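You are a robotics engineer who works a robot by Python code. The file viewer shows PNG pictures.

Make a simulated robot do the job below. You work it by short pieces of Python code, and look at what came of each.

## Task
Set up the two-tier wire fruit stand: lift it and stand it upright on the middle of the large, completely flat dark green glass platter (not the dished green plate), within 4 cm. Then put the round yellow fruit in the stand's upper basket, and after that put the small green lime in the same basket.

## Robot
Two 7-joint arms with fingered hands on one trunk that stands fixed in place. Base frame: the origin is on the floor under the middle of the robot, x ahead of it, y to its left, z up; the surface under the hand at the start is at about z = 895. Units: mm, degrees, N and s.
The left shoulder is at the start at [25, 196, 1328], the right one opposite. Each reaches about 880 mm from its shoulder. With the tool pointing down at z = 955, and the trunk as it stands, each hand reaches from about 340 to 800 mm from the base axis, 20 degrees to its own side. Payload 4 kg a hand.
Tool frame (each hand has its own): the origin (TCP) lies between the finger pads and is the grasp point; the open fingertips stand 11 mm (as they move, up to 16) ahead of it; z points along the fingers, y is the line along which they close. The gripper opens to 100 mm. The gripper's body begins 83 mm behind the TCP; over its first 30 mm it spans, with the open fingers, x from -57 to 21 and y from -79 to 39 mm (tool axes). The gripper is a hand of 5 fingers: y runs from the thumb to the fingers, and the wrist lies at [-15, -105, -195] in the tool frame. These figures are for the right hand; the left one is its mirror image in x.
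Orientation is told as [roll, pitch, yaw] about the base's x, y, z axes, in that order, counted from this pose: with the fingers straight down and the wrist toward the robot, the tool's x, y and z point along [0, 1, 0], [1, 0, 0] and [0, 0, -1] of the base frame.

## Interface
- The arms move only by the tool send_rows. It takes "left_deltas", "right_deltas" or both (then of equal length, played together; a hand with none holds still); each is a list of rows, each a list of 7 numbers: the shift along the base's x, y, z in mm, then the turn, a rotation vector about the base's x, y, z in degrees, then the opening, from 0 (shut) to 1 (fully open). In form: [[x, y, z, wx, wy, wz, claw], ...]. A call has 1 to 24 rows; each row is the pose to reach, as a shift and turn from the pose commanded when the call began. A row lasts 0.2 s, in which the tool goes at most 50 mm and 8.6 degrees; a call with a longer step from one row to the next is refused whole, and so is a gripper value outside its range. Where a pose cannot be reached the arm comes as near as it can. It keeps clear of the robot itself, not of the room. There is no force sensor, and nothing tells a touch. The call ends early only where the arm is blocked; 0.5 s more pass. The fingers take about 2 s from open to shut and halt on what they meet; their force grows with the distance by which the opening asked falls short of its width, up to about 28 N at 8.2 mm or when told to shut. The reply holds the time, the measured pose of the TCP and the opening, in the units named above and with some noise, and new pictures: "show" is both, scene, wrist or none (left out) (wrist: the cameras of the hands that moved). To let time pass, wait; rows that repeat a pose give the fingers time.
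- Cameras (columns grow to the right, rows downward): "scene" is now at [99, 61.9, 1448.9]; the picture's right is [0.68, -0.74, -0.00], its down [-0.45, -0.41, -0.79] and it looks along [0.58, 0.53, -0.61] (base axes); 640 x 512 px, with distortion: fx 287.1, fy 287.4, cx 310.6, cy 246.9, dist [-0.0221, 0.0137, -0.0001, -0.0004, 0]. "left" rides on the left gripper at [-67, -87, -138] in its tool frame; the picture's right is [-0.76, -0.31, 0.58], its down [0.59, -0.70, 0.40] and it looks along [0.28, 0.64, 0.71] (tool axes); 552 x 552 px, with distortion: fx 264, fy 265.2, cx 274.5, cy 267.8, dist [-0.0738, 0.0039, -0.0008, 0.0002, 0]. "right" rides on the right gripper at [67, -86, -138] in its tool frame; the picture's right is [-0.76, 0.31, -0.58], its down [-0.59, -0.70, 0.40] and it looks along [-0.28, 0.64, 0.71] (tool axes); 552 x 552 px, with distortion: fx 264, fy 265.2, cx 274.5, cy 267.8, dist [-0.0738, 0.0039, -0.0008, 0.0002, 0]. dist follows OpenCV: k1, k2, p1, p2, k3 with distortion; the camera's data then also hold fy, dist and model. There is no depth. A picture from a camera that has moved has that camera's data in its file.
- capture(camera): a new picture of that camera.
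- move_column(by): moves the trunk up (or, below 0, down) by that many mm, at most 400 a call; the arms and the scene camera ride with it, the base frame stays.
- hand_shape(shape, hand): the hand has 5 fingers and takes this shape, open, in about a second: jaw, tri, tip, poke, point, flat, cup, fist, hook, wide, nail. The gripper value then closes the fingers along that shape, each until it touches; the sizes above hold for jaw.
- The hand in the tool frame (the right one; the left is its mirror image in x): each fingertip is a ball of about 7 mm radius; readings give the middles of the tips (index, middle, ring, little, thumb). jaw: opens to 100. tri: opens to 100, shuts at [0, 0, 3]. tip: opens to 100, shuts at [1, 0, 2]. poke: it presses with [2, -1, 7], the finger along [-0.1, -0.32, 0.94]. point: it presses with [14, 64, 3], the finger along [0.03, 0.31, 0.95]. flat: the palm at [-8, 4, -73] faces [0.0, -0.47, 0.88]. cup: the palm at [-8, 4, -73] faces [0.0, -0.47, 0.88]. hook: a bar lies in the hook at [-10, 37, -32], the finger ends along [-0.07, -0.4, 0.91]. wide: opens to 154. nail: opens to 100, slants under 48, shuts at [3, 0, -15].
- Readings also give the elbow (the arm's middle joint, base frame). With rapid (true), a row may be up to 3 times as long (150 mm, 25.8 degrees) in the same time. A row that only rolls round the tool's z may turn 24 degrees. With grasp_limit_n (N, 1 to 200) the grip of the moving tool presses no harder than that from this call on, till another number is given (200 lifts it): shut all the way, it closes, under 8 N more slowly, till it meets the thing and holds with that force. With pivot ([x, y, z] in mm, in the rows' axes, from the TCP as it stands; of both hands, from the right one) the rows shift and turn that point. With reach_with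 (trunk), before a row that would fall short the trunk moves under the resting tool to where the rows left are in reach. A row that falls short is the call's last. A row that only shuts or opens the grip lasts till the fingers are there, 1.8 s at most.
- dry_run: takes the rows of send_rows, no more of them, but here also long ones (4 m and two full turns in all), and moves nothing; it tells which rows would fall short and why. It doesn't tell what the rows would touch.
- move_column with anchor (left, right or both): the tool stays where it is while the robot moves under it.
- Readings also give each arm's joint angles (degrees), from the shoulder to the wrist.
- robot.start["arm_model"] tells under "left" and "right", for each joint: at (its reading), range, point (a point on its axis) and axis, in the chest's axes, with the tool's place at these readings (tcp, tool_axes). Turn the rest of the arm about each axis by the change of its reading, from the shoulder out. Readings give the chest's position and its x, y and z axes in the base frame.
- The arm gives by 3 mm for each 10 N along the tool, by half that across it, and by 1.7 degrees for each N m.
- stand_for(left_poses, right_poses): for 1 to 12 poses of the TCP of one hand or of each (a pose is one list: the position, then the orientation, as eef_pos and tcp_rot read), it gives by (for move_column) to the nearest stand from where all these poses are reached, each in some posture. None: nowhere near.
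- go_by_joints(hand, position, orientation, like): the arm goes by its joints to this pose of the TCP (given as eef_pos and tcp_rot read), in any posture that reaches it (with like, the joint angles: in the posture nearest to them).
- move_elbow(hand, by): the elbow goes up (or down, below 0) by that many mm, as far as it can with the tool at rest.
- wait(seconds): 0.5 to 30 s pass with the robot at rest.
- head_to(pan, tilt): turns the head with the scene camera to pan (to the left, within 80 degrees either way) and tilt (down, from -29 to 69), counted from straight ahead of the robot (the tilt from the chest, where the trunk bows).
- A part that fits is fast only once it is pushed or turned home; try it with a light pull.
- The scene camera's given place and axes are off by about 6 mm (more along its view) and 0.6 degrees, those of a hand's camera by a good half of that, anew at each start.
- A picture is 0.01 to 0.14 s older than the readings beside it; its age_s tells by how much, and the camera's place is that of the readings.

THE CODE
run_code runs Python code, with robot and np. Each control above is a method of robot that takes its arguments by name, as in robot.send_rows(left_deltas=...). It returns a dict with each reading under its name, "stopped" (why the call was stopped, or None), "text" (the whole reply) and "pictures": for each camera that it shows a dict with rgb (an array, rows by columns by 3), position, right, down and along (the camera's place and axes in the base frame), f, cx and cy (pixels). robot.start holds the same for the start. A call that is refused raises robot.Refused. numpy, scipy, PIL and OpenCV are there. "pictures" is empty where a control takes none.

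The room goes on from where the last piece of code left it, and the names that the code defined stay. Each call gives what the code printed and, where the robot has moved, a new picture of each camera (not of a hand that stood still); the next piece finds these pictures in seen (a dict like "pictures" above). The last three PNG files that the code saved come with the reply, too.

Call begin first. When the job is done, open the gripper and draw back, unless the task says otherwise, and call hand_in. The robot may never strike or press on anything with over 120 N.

Request:
begin()

```text
The code runs in /workdir/runs/start0.
t: 0.0
left_eef_pos: [400.6, 478.7, 1291.6]
left_tcp_rot: [-0.1, 0.0, 0.1]
left_opening: 99.9
left_shape: jaw
left_fingertips: [[-5.9, 54.4, -0.3], [10.5, 57.5, 4.4], [28.1, 58.0, 0.4], [42.4, 52.7, -21.2], [0.4, -57.8, 3.3]]
left_joint angles: [11.2, 77.7, 29.9, 109.2, 80.4, -96.1, 12.8]
left_elbow: [59.1, 533.6, 1275.3]
right_eef_pos: [605.2, 15.3, 1295.3]
right_tcp_rot: [0.0, 0.0, 0.1]
right_opening: 100.1
right_shape: jaw
right_fingertips: [[6.2, 55.3, 0.4], [-11.6, 57.3, 4.3], [-28.0, 58.0, -0.6], [-43.9, 52.9, -20.9], [-0.1, -58.0, 3.0]]
right_joint angles: [101.0, 16.8, -77.1, 81.7, -116.0, 90.5, -118.1]
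right_elbow: [355.7, -264.4, 1392.5]
trunk travel left (down, up): [-525.0, 222.0]
chest position: [5.1, 0.7, 1327.6]
chest axes: [[0.9999, 0.0005, -0.0156], [-0.0005, 1.0, -0.0002], [0.0156, 0.0002, 0.9999]]
head pan, tilt: [42.6, 37.8]
at 0 s; pictures: scene, right, left
```

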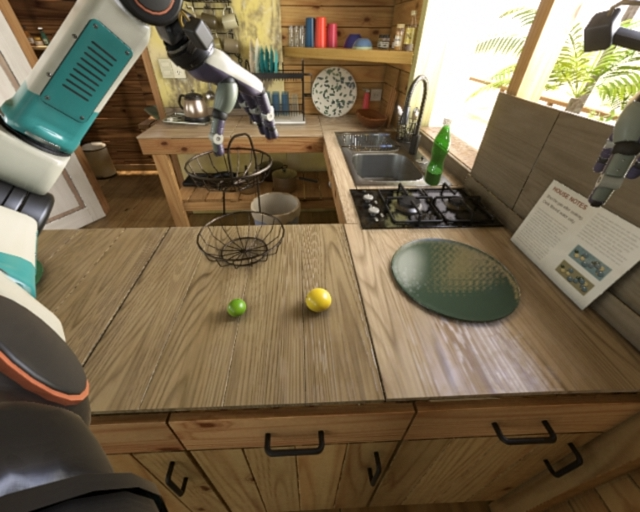

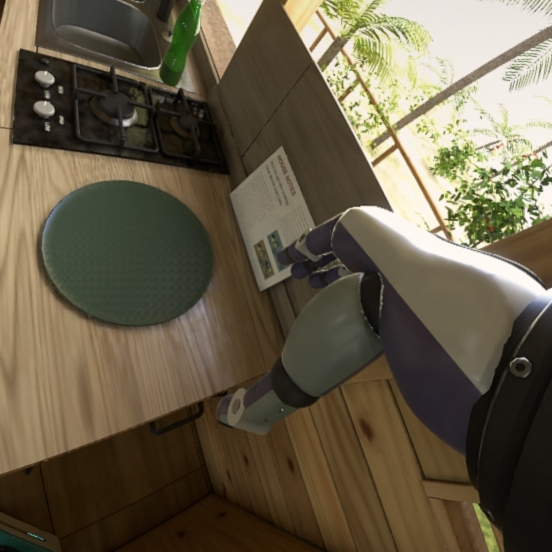

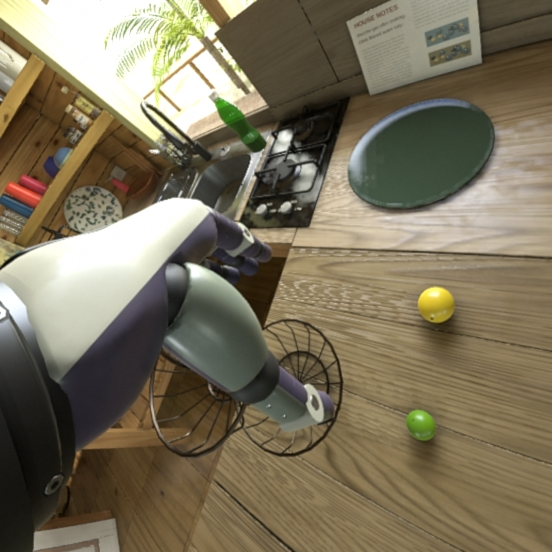

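```python
import numpy as np, cv2
from PIL import Image
print(robot.start.keys())
for k,v in robot.start['pictures'].items():
    print(k,{a:b for a,b in v.items() if a!='rgb'})
print(robot.start['arm_model'])
def save(p,name,scale=2,box=None):
    im=Image.fromarray(p['rgb'])
    if box: im=im.crop(box)
    im=im.resize((int(im.width*scale),int(im.height*scale)),Image.LANCZOS)
    im.save(name)
P0=robot.start['pictures']
save(P0['scene'],'a.png',2.2)
save(P0['left'],'b.png',2.2)
save(P0['right'],'c.png',2.2)
```

```text
dict_keys(['stopped', 'text', 't', 'left_eef_pos', 'left_tcp_rot', 'left_opening', 'left_shape', 'left_fingertips', 'left_joint angles', 'left_elbow', 'right_eef_pos', 'right_tcp_rot', 'right_opening', 'right_shape', 'right_fingertips', 'right_joint angles', 'right_elbow', 'trunk travel left (down, up)', 'chest position', 'chest axes', 'head pan, tilt', 'pictures', 'arm_model'])
scene {'position': array([  99. ,   61.9, 1448.9]), 'right': array([ 6.767e-01, -7.363e-01, -1.000e-04]), 'down': array([-0.4515, -0.4148, -0.79  ]), 'along': array([ 0.5816,  0.5346, -0.6132]), 'f': 287.1, 'cx': 310.6, 'cy': 246.9, 'fy': 287.4, 'dist': array([-0.0221,  0.0137, -0.0001, -0.0004,  0.    ]), 'model': 'radial', 'age_s': 0.052}
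right {'position': array([ 518.2,   82.7, 1432.9]), 'right': array([ 0.3099, -0.7562,  0.5762]), 'down': array([-0.703 , -0.5903, -0.3967]), 'along': array([ 0.6401, -0.2822, -0.7146]), 'f': 264.0, 'cx': 274.5, 'cy': 267.8, 'fy': 265.2, 'dist': array([-0.0738,  0.0039, -0.0008,  0.0002,  0.    ]), 'model': 'radial', 'age_s': 0.048}
left {'position': array([ 314.9,  412.8, 1429.8]), 'right': array([-0.3054, -0.7574, -0.5772]), 'down': array([-0.7049,  0.5873, -0.3977]), 'along': array([ 0.6402,  0.2854, -0.7133]), 'f': 264.0, 'cx': 274.5, 'cy': 267.8, 'fy': 265.2, 'dist': array([-0.0738,  0.0039, -0.0008,  0.0002,  0.    ]), 'model': 'radial', 'age_s': 0.02}
{'left': {'at': [11.22, 77.7, 29.85, 109.16, 80.42, -96.07, 12.84], 'range': [[-66.0, 170.0], [-23.0, 147.0], [-147.0, 147.0], [2.0, 144.0], [-164.0, 164.0], [-115.0, 115.0], [-172.0, 172.0]], 'point': [[19.5, 125.0, 0.3], [19.5, 196.0, 0.3], [23.8, 296.6, -21.2], [56.7, 534.5, -51.7], [136.5, 541.3, 17.6], [287.3, 493.8, 163.8], [321.1, 493.8, 120.4]], 'axis': [[0.0, -1.0, -0.0002], [0.9808, 0.0, 0.195], [-0.0415, -0.9771, 0.2088], [0.6534, -0.1847, -0.7341], [-0.7003, 0.2206, -0.6789], [-0.1746, -0.9751, -0.1368], [-0.6142, -0.0007, 0.7892]], 'slides': [False, False, False, False, False, False, False], 'tcp': [395.6, 478.9, -29.5], 'tool_axes': [[-0.0007, 1.0, 0.0003], [0.9999, 0.0007, 0.0156], [0.0156, 0.0003, -0.9999]]}, 'right': {'at': [101.01, 16.79, -77.12, 81.74, -115.96, 90.48, -118.14], 'range': [[-66.0, 170.0], [-23.0, 147.0], [-147.0, 147.0], [2.0, 144.0], [-164.0, 164.0], [-115.0, 115.0], [-172.0, 172.0]], 'point': [[19.5, -125.4, 0.3], [19.5, -196.4, 0.3], [116.2, -226.2, 19.1], [349.1, -267.2, 71.4], [413.5, -190.5, 105.8], [492.4, -0.5, 169.6], [526.2, -0.5, 126.2]], 'axis': [[0.0, -1.0, -0.0002], [0.1914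, 0.0002, -0.9815], [0.9397, -0.2889, 0.1832], [-0.2498, -0.2135, 0.9445], [0.3663, 0.8821, 0.2963], [-0.6966, 0.4711, -0.5412], [0.6138, 0.0008, -0.7894]], 'slides': [False, False, False, False, False, False, False], 'tcp': [600.5, 14.6, -23.7], 'tool_axes': [[-0.0009, 1.0, 0.0003], [0.9999, 0.0009, 0.0152], [0.0152, 0.0003, -0.9999]]}}
at 0 s; pictures: a.png, b.png, c.png
```

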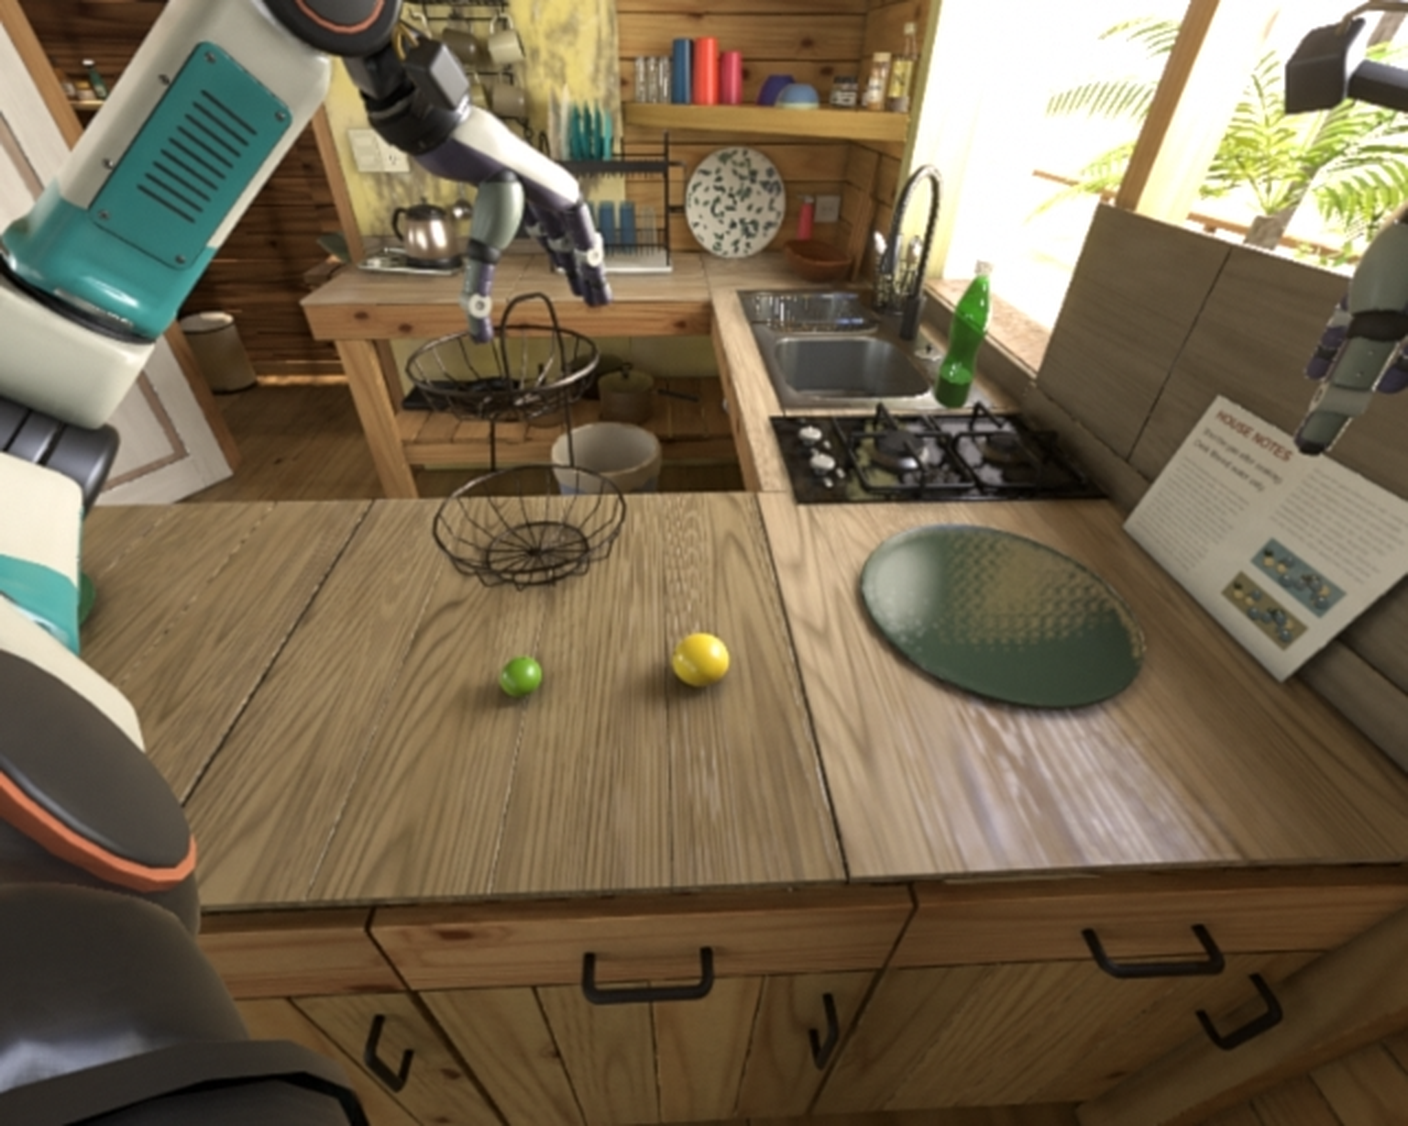

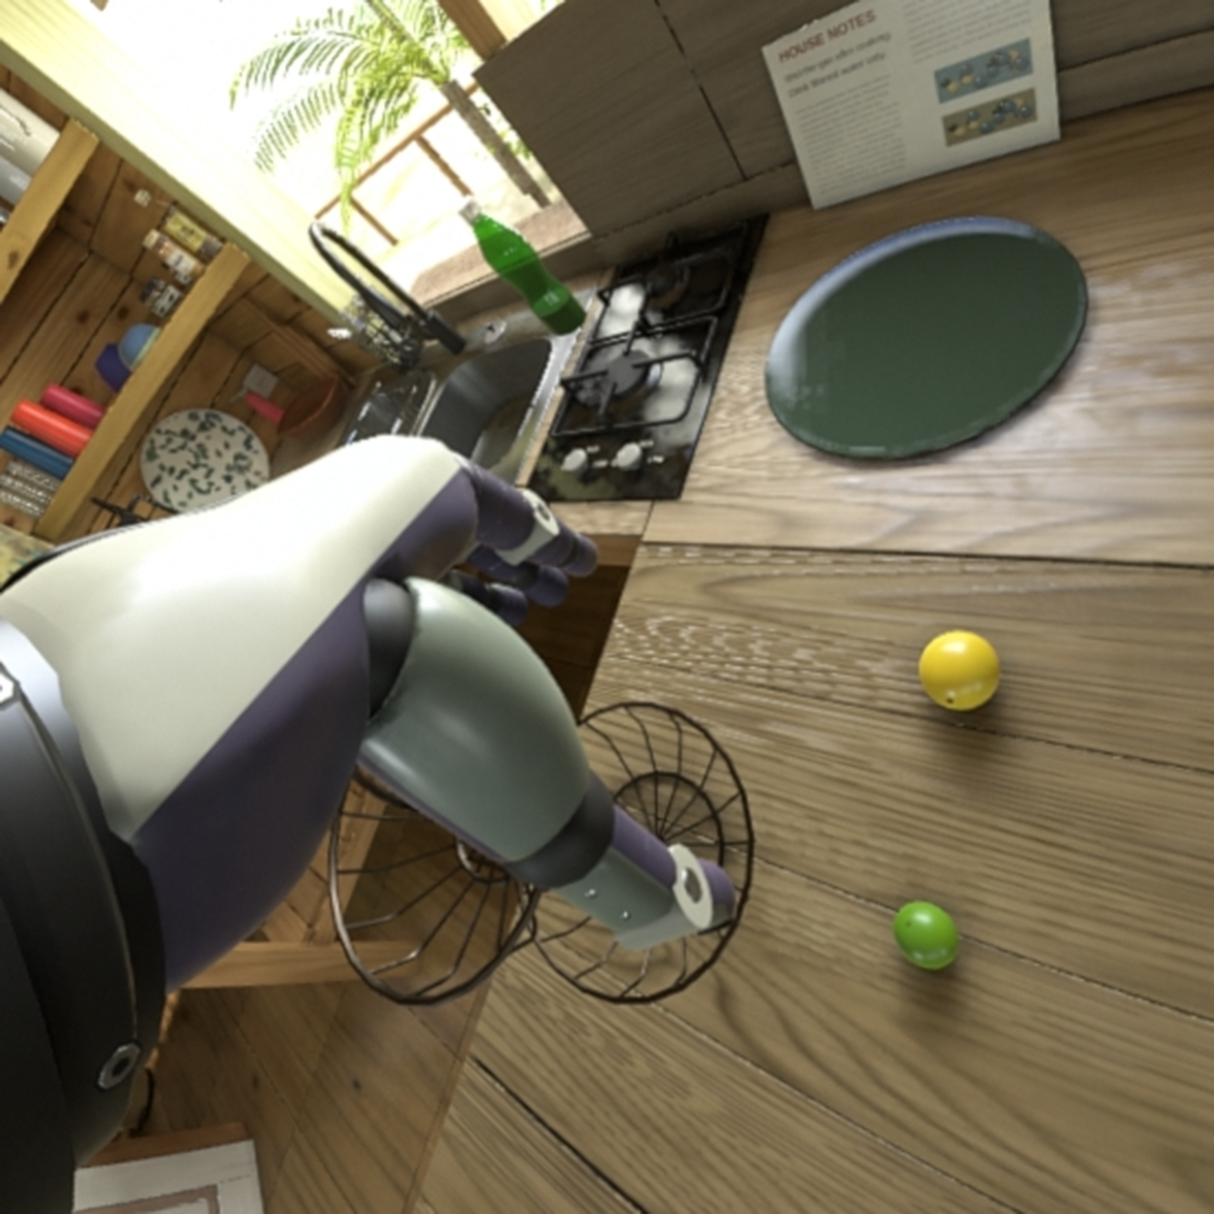

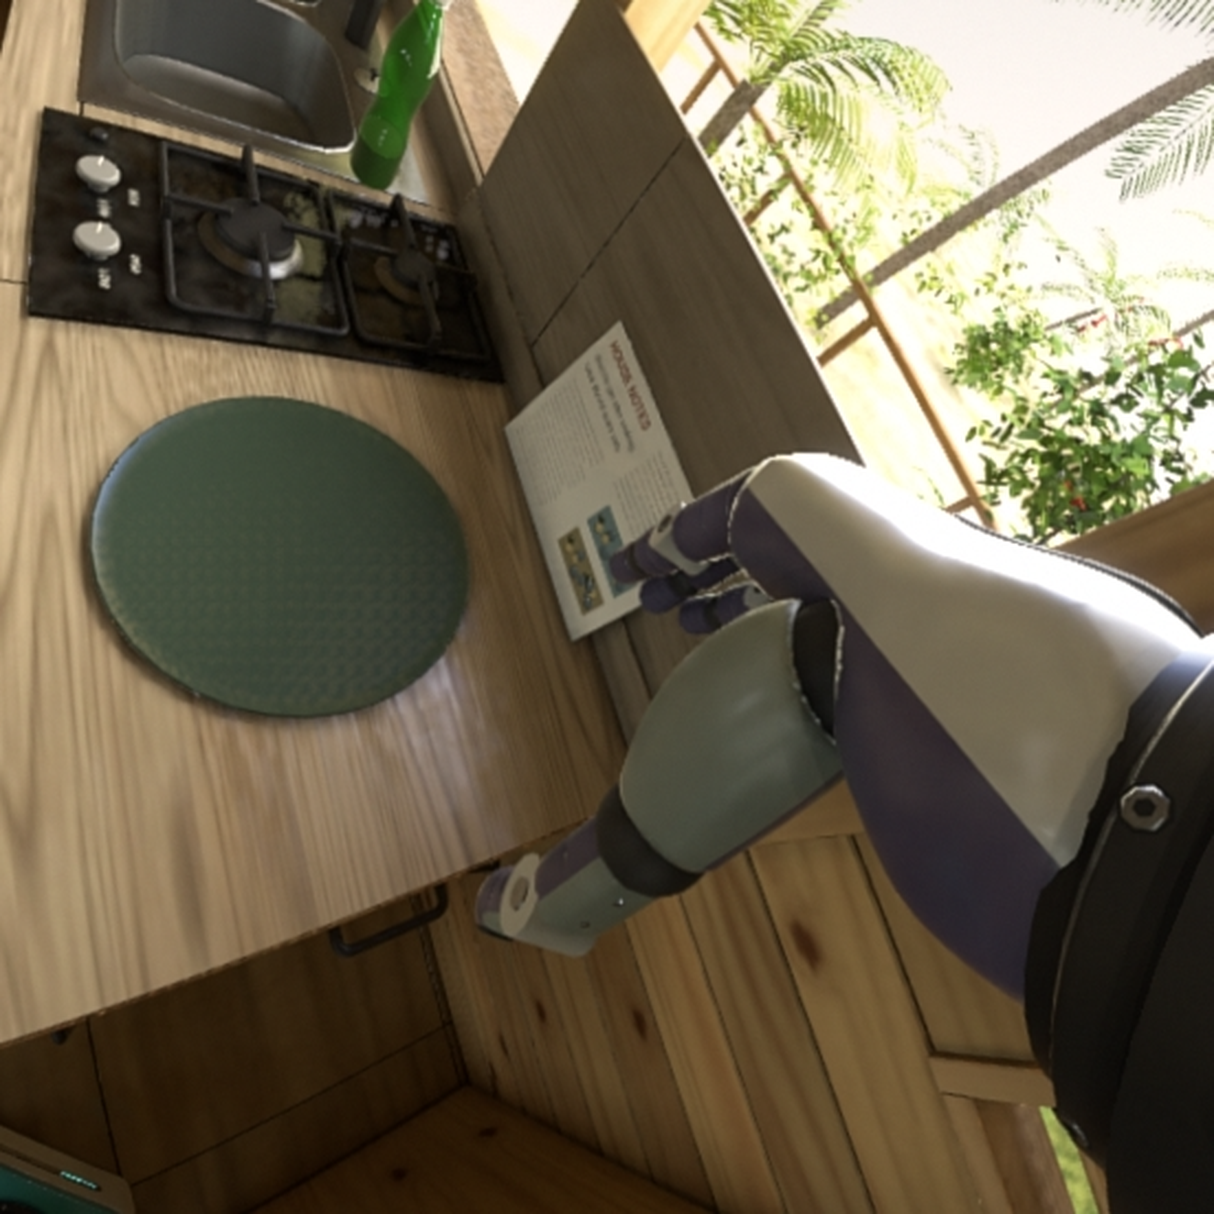

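```python
from scipy.spatial.transform import Rotation as Rot
from scipy.optimize import least_squares
def Kof(p): return np.array([[p['f'],0,p['cx']],[0,p.get('fy',p['f']),p['cy']],[0,0,1.]])
def Rof(p):
    R=np.array([p['right'],p['down'],p['along']],float).T
    U,S,V=np.linalg.svd(R); return U@V
def ray(p,u,v):
    x=cv2.undistortPointsIter(np.array([[[u,v]]],float),Kof(p),np.array(p['dist'],float),None,None,(3,100,1e-9))[0,0]
    d=Rof(p)@np.array([x[0],x[1],1]); return d/np.linalg.norm(d)
def onz(p,u,v,z):
    d=ray(p,u,v); o=np.array(p['position']); return o+d*(z-o[2])/d[2]
def proj(p,X):
    X=np.atleast_2d(np.array(X,float)); Xc=(X-p['position'])@Rof(p)
    uv,_=cv2.projectPoints(Xc,np.zeros(3),np.zeros(3),Kof(p),np.array(p['dist'],float)); return uv[:,0]
def tri(obs):
    A=np.zeros((3,3));b=np.zeros(3)
    for p,u,v in obs:
        d=ray(p,u,v);M=np.eye(3)-np.outer(d,d);A+=M;b+=M@p['position']
    X=np.linalg.solve(A,b)
    return X,[float(np.round(np.linalg.norm(proj(p,X)[0]-[u,v]),1)) for p,u,v in obs]
np.set_printoptions(precision=1,suppress=True)
s=2.2
def q(u,v,s=2.2): return ((u+.5)/s-.5,(v+.5)/s-.5)
S,L,R_=P0['scene'],P0['left'],P0['right']
print('lemon',tri([(S,*q(700,659)),(L,*q(959,670))]))
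print('lime',tri([(S,*q(521,676)),(L,*q(926,935))]))
print('stand base',tri([(S,*q(535,552)),(L,*q(660,838))]))
print('stove corner',tri([(S,*q(797,503)),(L,*q(681,498)),(R_,*q(28,316))]))
for nm,p,pts in [('S',S,[(861,590),(960,524),(1145,650),(1050,708),(930,672),(1080,566)]),('L',L,[(766,375),(870,460),(1088,295),(990,217),(860,254),(1000,418)]),('R',R_,[(92,540),(260,396),(469,570),(300,716),(150,670),(400,445)])]:
    X=np.array([onz(p,*q(*a),905) for a in pts])
    f=least_squares(lambda c:np.linalg.norm(X[:,:2]-c[:2],axis=1)-c[2],[*X[:,:2].mean(0),150])
    print(nm,f.x,f.fun)
r=robot.head_to(pan=75,tilt=35)
save(r['pictures']['scene'],'a.png',2)
```

```text
lemon (array([465.7, 367.4, 920.4]), [2.5, 3.5])
lime (array([318.8, 499.4, 911.4]), [2.2, 3.6])
stand base (array([479.2, 682.8, 894.2]), [3.6, 5.4])
stove corner (array([826.8, 483.3, 898.5]), [2.2, 2.4, 0.7])
S [792.1 168.  164.5] [ 0.2  2.1  2.7  0.1 -1.3 -3.7]
L [812.4 167.2 166.4] [ 0.2  2.5  0.1  2.5 -2.3 -2.9]
R [806.  170.7 166. ] [-2.6  0.5 -0.5 -1.3  3.4  0.5]
at 1 s; pictures: scene, a.png
```

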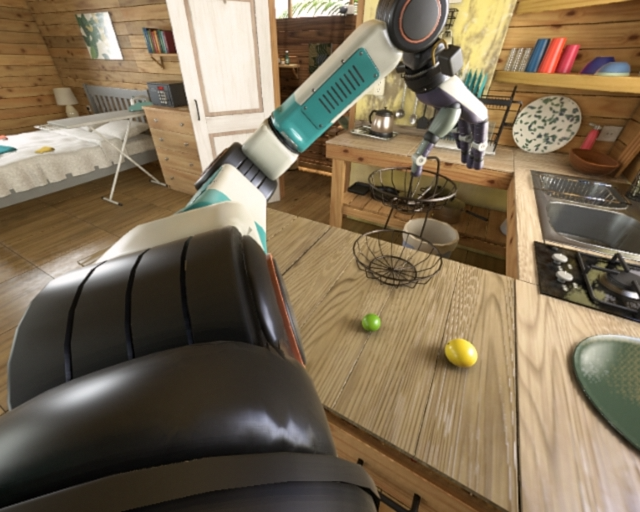

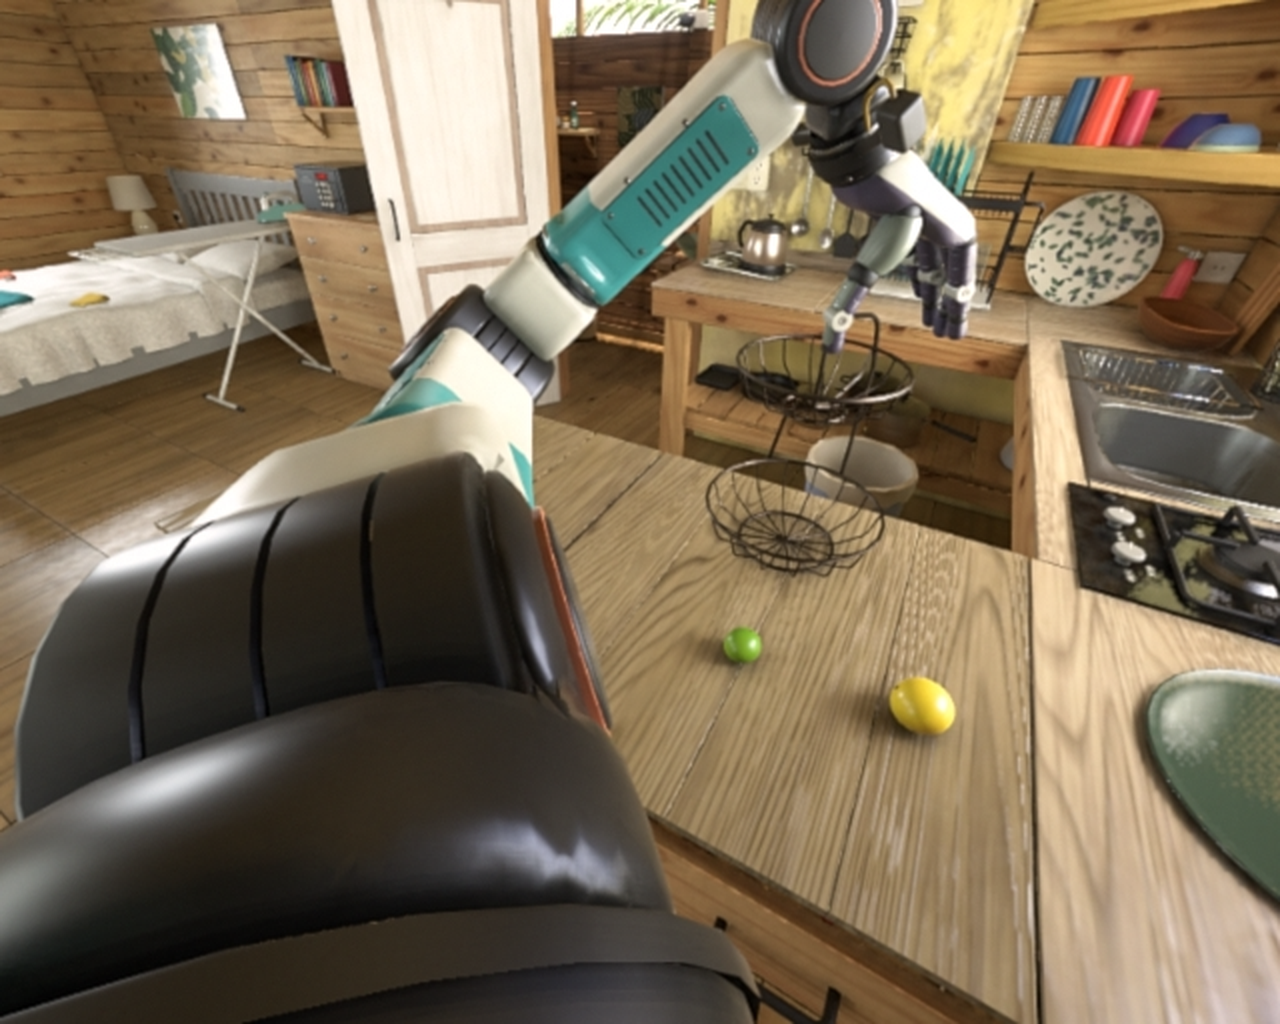

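```python
S1=r['pictures']['scene']
r=robot.head_to(pan=55,tilt=25)
S2=r['pictures']['scene']
save(S2,'a.png',6,(220,150,420,370))
save(S,'b.png',7,(160,110,320,290))
print({a:b for a,b in S2.items() if a!='rgb'})
```

```text
{'position': array([  86.8,   79.5, 1470. ]), 'right': array([ 0.8, -0.6,  0. ]), 'down': array([-0.2, -0.3, -0.9]), 'along': array([ 0.5,  0.7, -0.4]), 'f': 287.1, 'cx': 310.6, 'cy': 246.9, 'fy': 287.4, 'dist': array([-0.,  0., -0., -0.,  0.]), 'model': 'radial', 'age_s': 0.036}
at 3 s; pictures: scene, a.png, b.png
```

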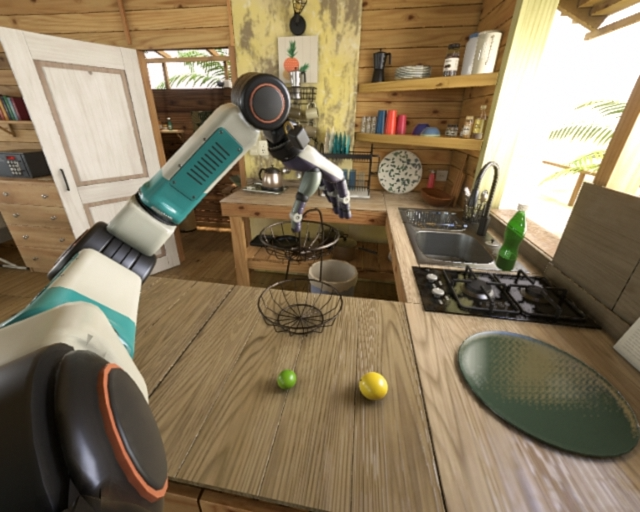

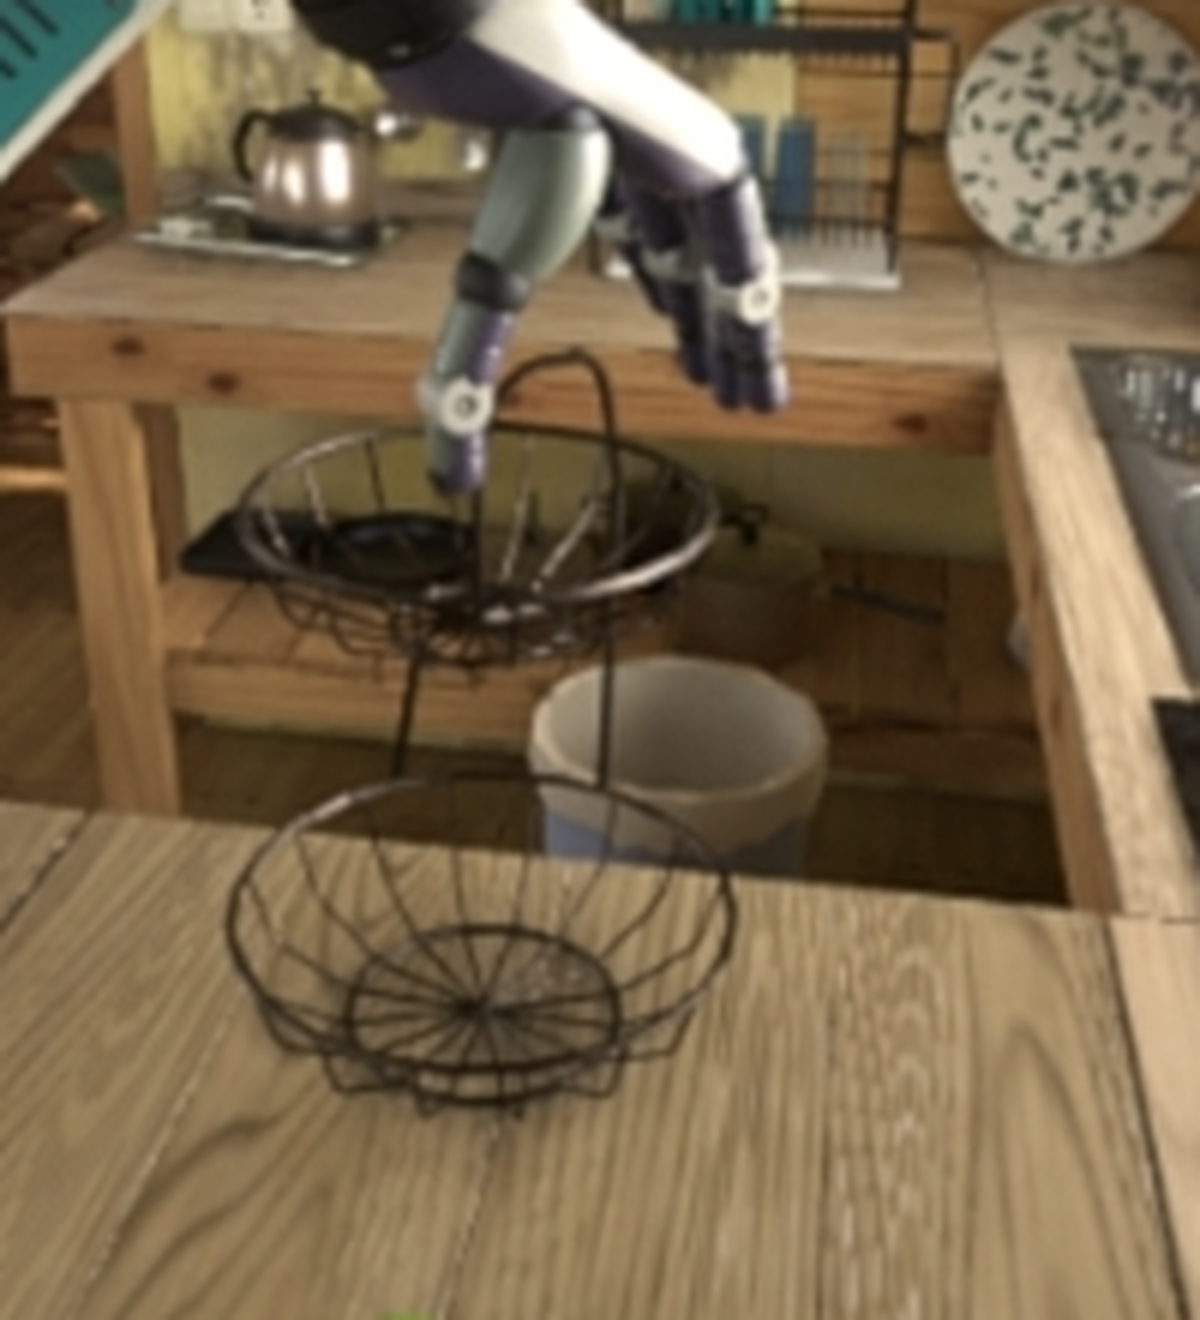

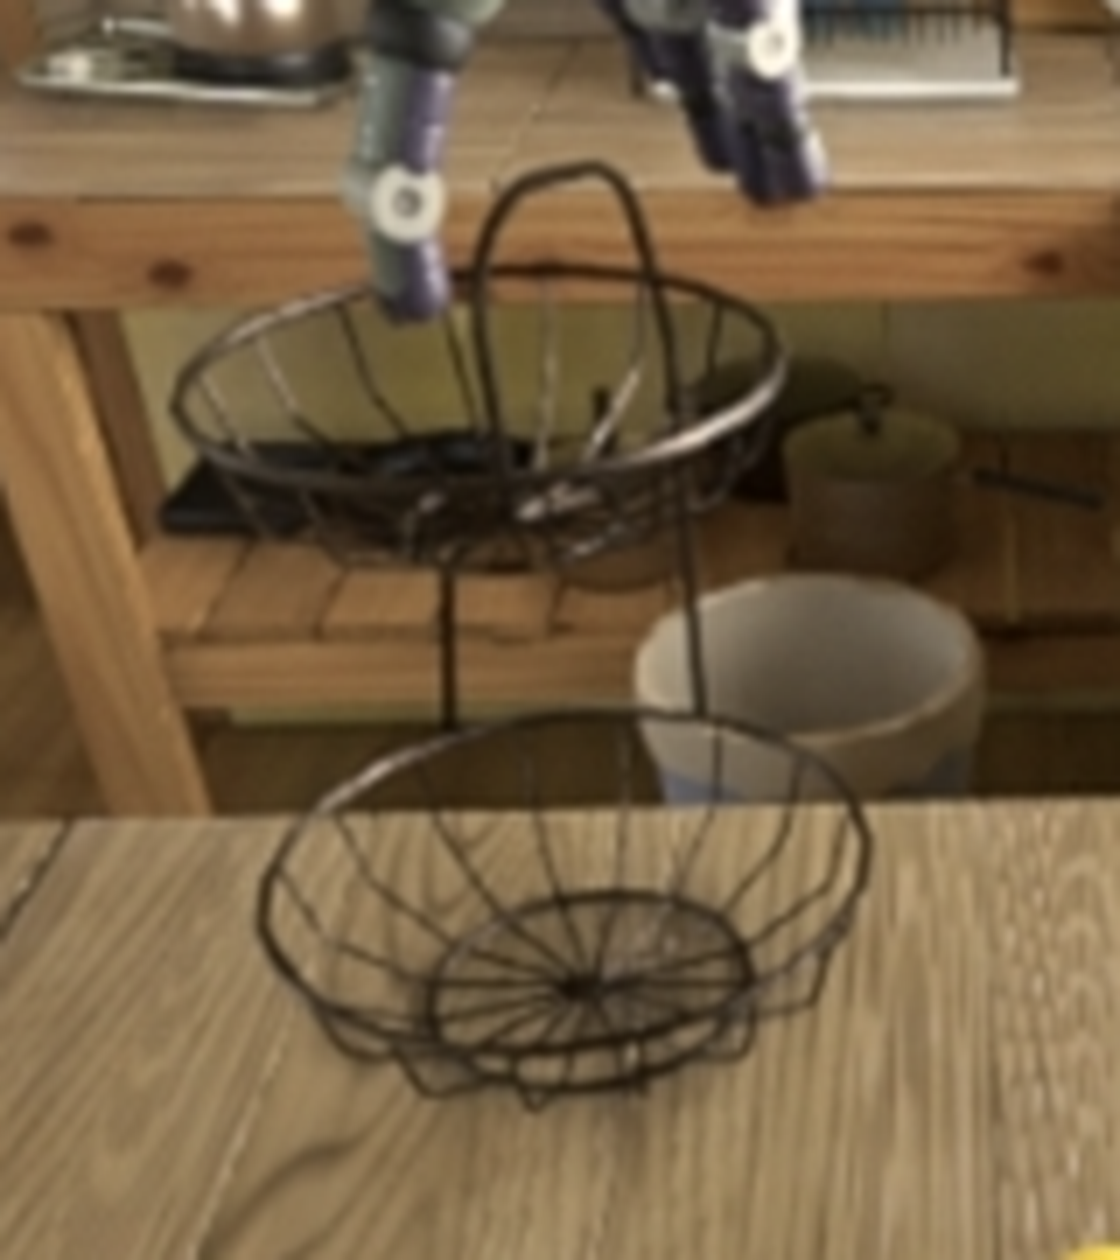

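```python
R0=np.array([[0,1,0],[1,0,0],[0,0,-1.]]).T
def Rm(rpy): return Rot.from_euler('xyz',rpy,degrees=True).as_matrix()@R0
def rpy(R): return Rot.from_matrix(R@R0.T).as_euler('xyz',degrees=True)
last=r
cmd={h:[np.array(robot.start[h+'_eef_pos'],float),Rm(robot.start[h+'_tcp_rot']),1.0] for h in('left','right')}
def resync(h,rr):
    cmd[h][0]=np.array(rr[h+'_eef_pos'],float); cmd[h][1]=Rm(rr[h+'_tcp_rot'])
def mkrows(h,pos=None,R=None,g=None,step=35,astep=7,n=None,ease=False):
    p0,Ra,g0=cmd[h]
    pos=p0 if pos is None else np.array(pos,float)
    R=Ra if R is None else (np.array(R) if np.ndim(R)==2 else Rm(R))
    g=g0 if g is None else g
    dp=pos-p0; w=Rot.from_matrix(R@Ra.T).as_rotvec(degrees=True)
    k=1.5 if ease else 1
    if n is None: n=int(max(1,np.ceil(k*np.linalg.norm(dp)/step),np.ceil(k*np.linalg.norm(w)/astep)))
    ts=np.arange(1,n+1)/n
    if ease: ts=3*ts**2-2*ts**3
    return [(p0+dp*t,Rot.from_rotvec(w*t,degrees=True).as_matrix()@Ra,g) for t in ts]
def todeltas(h,poses):
    p0,Ra,_=cmd[h]
    return [[*map(float,p-p0),*map(float,Rot.from_matrix(R@Ra.T).as_rotvec(degrees=True)),float(g)] for p,R,g in poses]
def status(h,rr=None):
    rr=rr or last
    print(h,'pos',rr[h+'_eef_pos'],'rot',rr[h+'_tcp_rot'],'open',rr[h+'_opening'],'joints',rr[h+'_joint angles'],'elbow',rr[h+'_elbow'],'chest',rr['chest position'],'t',rr['t'])
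def play(h,poses,show='none',**kw):
    global last
    for i in range(0,len(poses),24):
        ch=poses[i:i+24]
        rr=robot.send_rows(**{h+'_deltas':todeltas(h,ch)},show=show if i+24>=len(poses) else 'none',**kw)
        last=rr
        if rr['stopped']:
            print('STOPPED',rr['stopped']); print(rr['text']); resync(h,rr); cmd[h][2]=ch[-1][2]; return rr
        cmd[h]=[ch[-1][0].copy(),ch[-1][1].copy(),ch[-1][2]]
        e=np.linalg.norm(np.array(rr[h+'_eef_pos'])-cmd[h][0])
        if e>6:
            print('ERR',e); print(rr['text']); return rr
    return rr
def move(h,pos=None,R=None,g=None,step=35,astep=7,n=None,ease=False,show='none',**kw):
    rr=play(h,mkrows(h,pos,R,g,step,astep,n,ease),show,**kw); status(h,rr); return rr
def dry(h,wps):
    poses=[(np.array(p,float),(np.array(R) if np.ndim(R)==2 else Rm(R)),cmd[h][2]) for p,R in wps]
    rr=robot.dry_run(**{h+'_deltas':todeltas(h,poses)}); print(rr['text']); return rr
def cap(c): return robot.capture(camera=c)['pictures'][c]
print(onz(S,40,270,905))
dry('left',[((330,480,1330),(0,0,0)),((300,500,1330),(0,0,70))])
```

```text
[  20.5 1026.   905. ]
left hand would fall short: row 2 (row 2: joint 1, 6 at its end (1 is at the shoulder); short by 9.0 mm and 18.0 degrees; another posture of the arm reaches the last pose; with reach_with the robot looks for a place from which the rows are in reach)
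left fingertips at the last pose, as now bent (base frame): [[324.0, 550.0, 1331.0], [309.0, 558.0, 1327.0], [293.0, 564.0, 1331.0], [277.0, 565.0, 1352.0], [280.0, 446.0, 1328.0]]
at 3 s; pictures: scene
```

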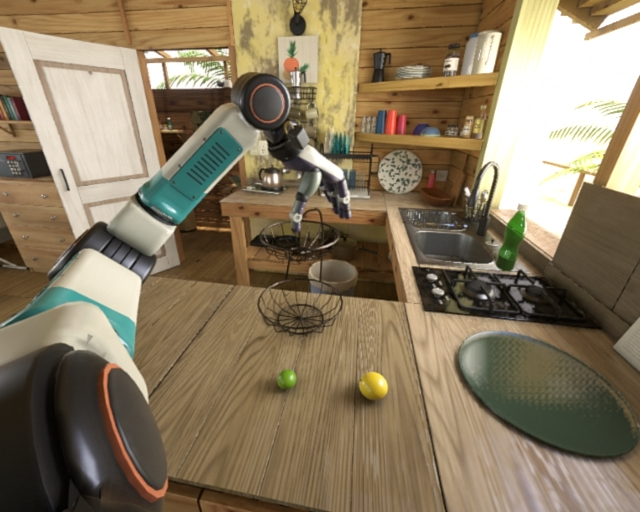

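```python
r=robot.move_column(by=120); last=r; print(r['text'])
resync('left',r); resync('right',r)
dry('left',[((330,520,1380),(0,0,30)),((300,560,1330),(0,-10,70))])
```

```text
t: 4.6
left_eef_pos: [400.2, 478.9, 1411.8]
left_tcp_rot: [0.0, 0.0, 0.1]
left_opening: 99.9
left_shape: jaw
left_fingertips: [[-5.9, 54.4, -0.3], [10.5, 57.5, 4.4], [28.1, 58.0, 0.4], [42.4, 52.7, -21.2], [0.4, -57.8, 3.3]]
left_joint angles: [18.9, 74.2, 24.1, 108.7, 77.2, -99.6, 12.0]
left_elbow: [71.4, 531.4, 1380.4]
right_eef_pos: [605.1, 15.5, 1413.7]
right_tcp_rot: [0.1, 0.1, -0.1]
right_opening: 100.1
right_shape: jaw
right_fingertips: [[6.2, 55.3, 0.4], [-11.6, 57.3, 4.3], [-28.0, 58.0, -0.6], [-43.9, 52.9, -20.9], [-0.1, -58.0, 3.0]]
right_joint angles: [105.2, 17.3, -85.2, 81.0, -110.3, 85.0, -116.4]
right_elbow: [345.0, -270.4, 1543.1]
trunk travel left (down, up): [-645.0, 102.0]
chest position: [1.6, 0.6, 1449.5]
chest axes: [[1.0, -0.0003, -0.0027], [0.0003, 1.0, -0.0002], [0.0027, 0.0002, 1.0]]
head pan, tilt: [55.1, 25.1]
every row is in reach
left fingertips at the last pose, as now bent (base frame): [[324.0, 609.0, 1340.0], [309.0, 617.0, 1336.0], [293.0, 623.0, 1341.0], [276.0, 621.0, 1360.0], [281.0, 507.0, 1317.0]]
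at 5 s; pictures: scene, right, left
```

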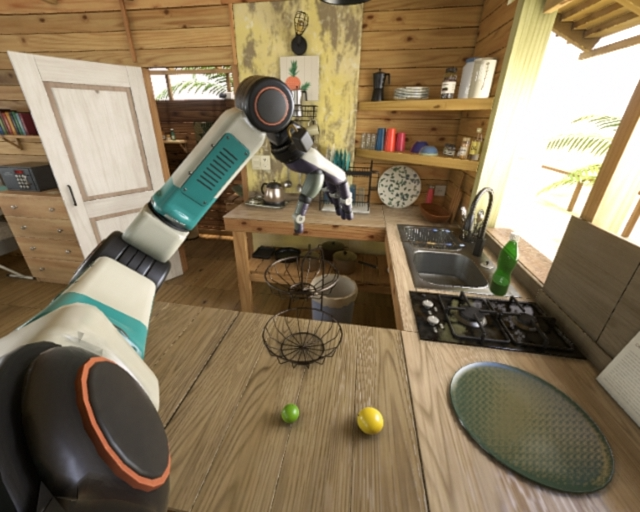

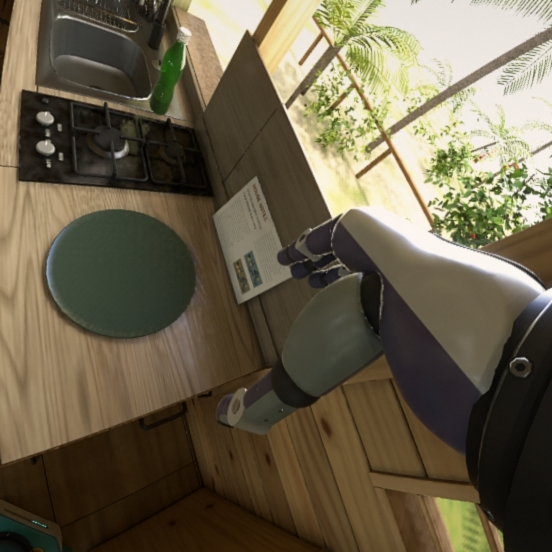

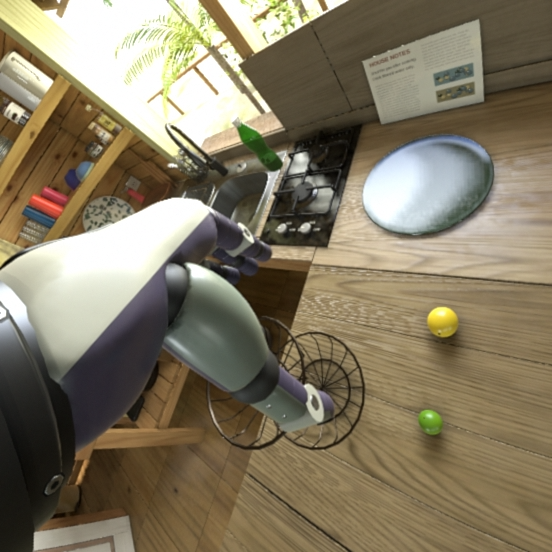

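```python
S3=seen['scene']; L3=seen['left']; R3=seen['right']
move('left',(330,520,1380),(0,0,30))
r=move('left',(300,560,1330),(0,-10,70))
L4=cap('left'); S4=cap('scene')
save(L4,'a.png',2.4); save(S4,'b.png',6,(220,200,400,400))
```

```text
left pos [330.3, 519.5, 1380.7] rot [0.0, -0.2, 30.2] open 99.9 joints [-8.6, 67.6, 53.3, 121.9, 62.1, -109.6, 33.0] elbow [20.2, 523.4, 1339.2] chest [1.8, -0.1, 1447.7] t 6.1
left pos [298.8, 559.6, 1330.8] rot [0.1, -10.0, 69.8] open 99.9 joints [-27.9, 65.8, 55.0, 131.3, 35.9, -114.2, 67.7] elbow [-20.4, 518.9, 1337.5] chest [2.0, 0.1, 1447.8] t 8.3
at 8 s; pictures: scene, left, a.png, b.png
```

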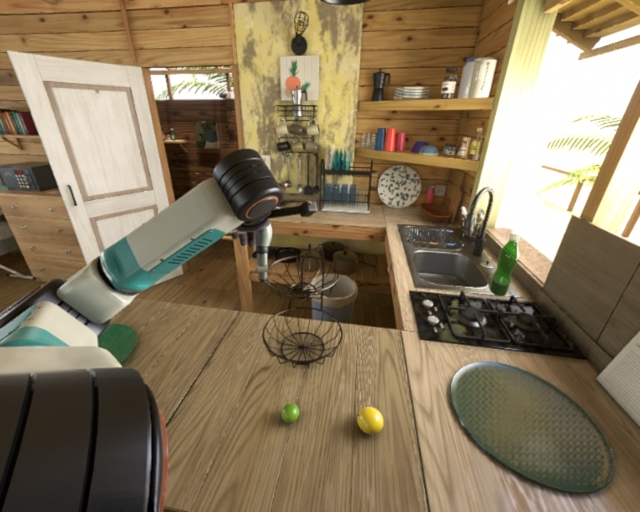

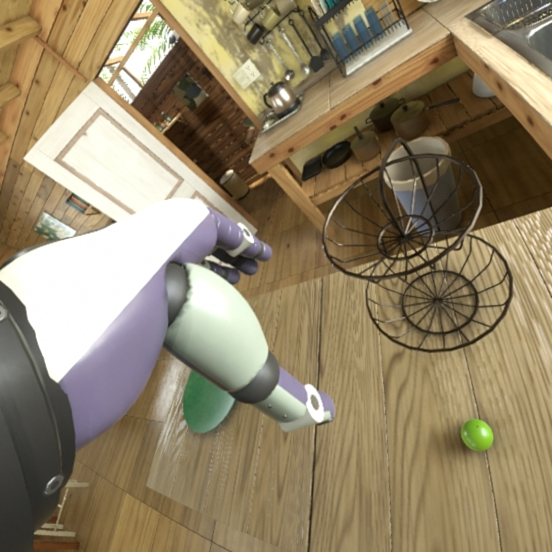

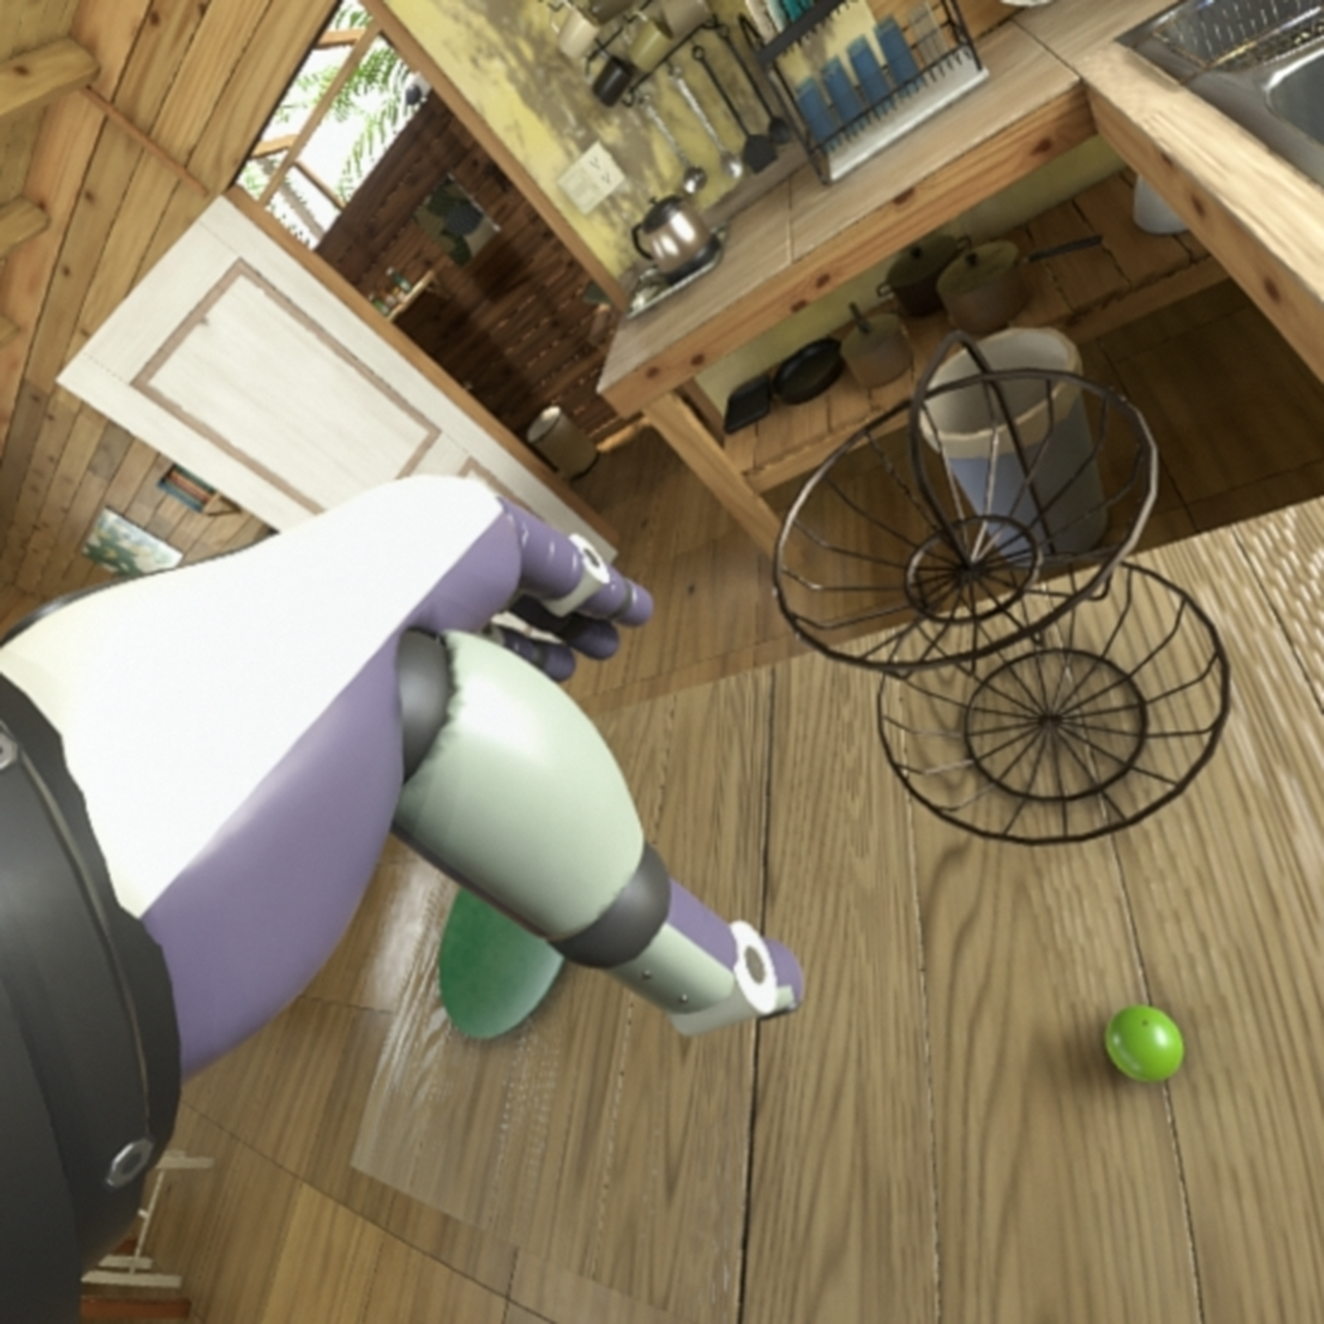

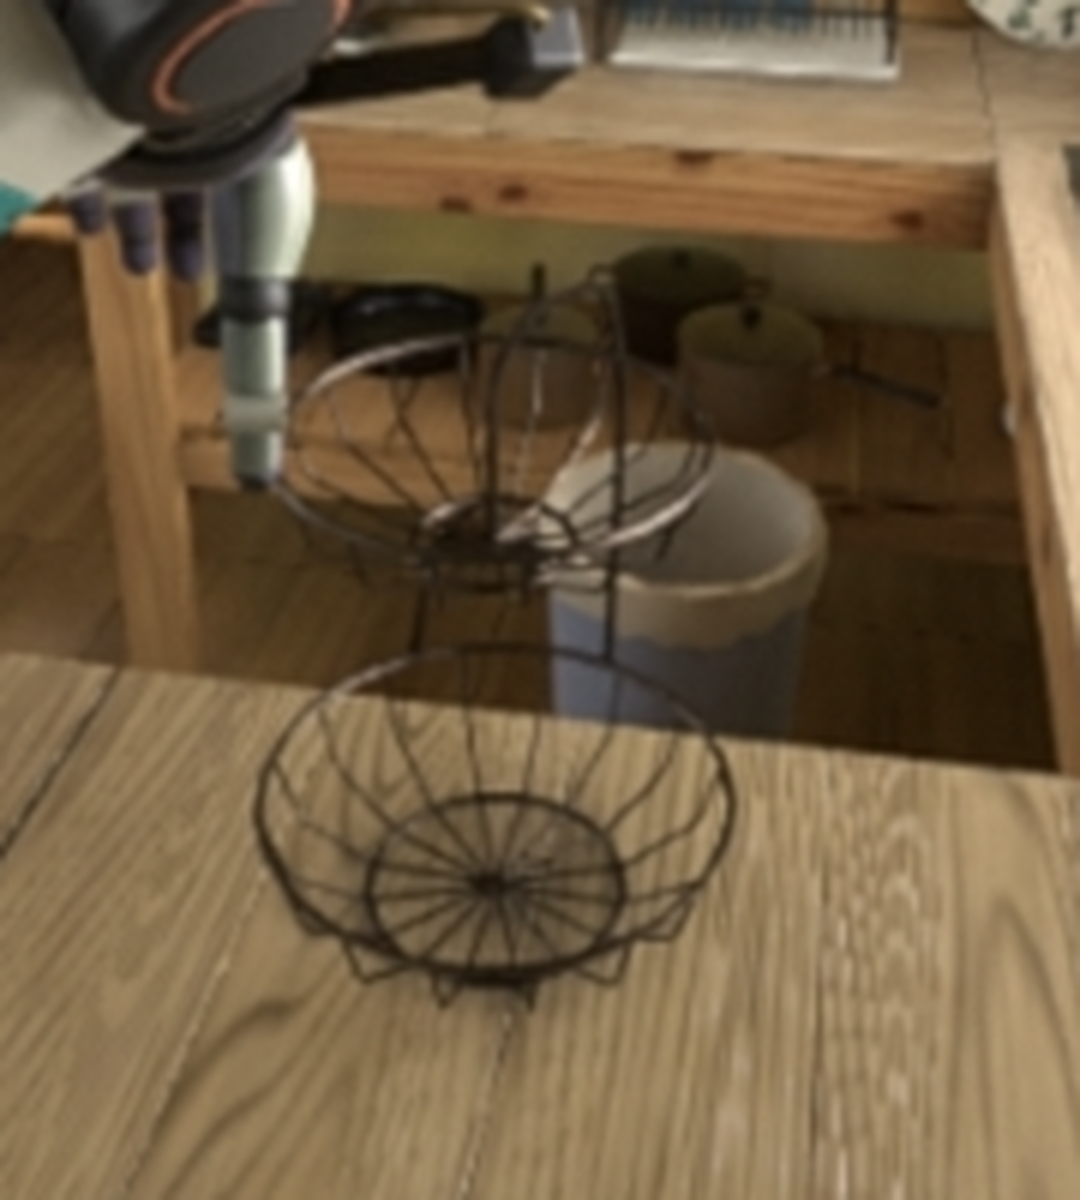

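```python
save(L4,'a.png',6,(310,125,525,365))
dry('right',[((600,150,1350),(0,-10,40)),((600,280,1250),(0,-25,70))])
```

```text
right hand would fall short: row 2 (row 2: joint 7 at its end (1 is at the shoulder); short by 54.0 mm and 11.0 degrees; another posture of the arm reaches the last pose; with reach_with the robot looks for a place from which the rows are in reach)
right fingertips at the last pose, as now bent (base frame): [[611.0, 328.0, 1275.0], [628.0, 326.0, 1272.0], [644.0, 318.0, 1275.0], [654.0, 302.0, 1293.0], [583.0, 231.0, 1224.0]]
at 8 s; pictures: scene, a.png
```

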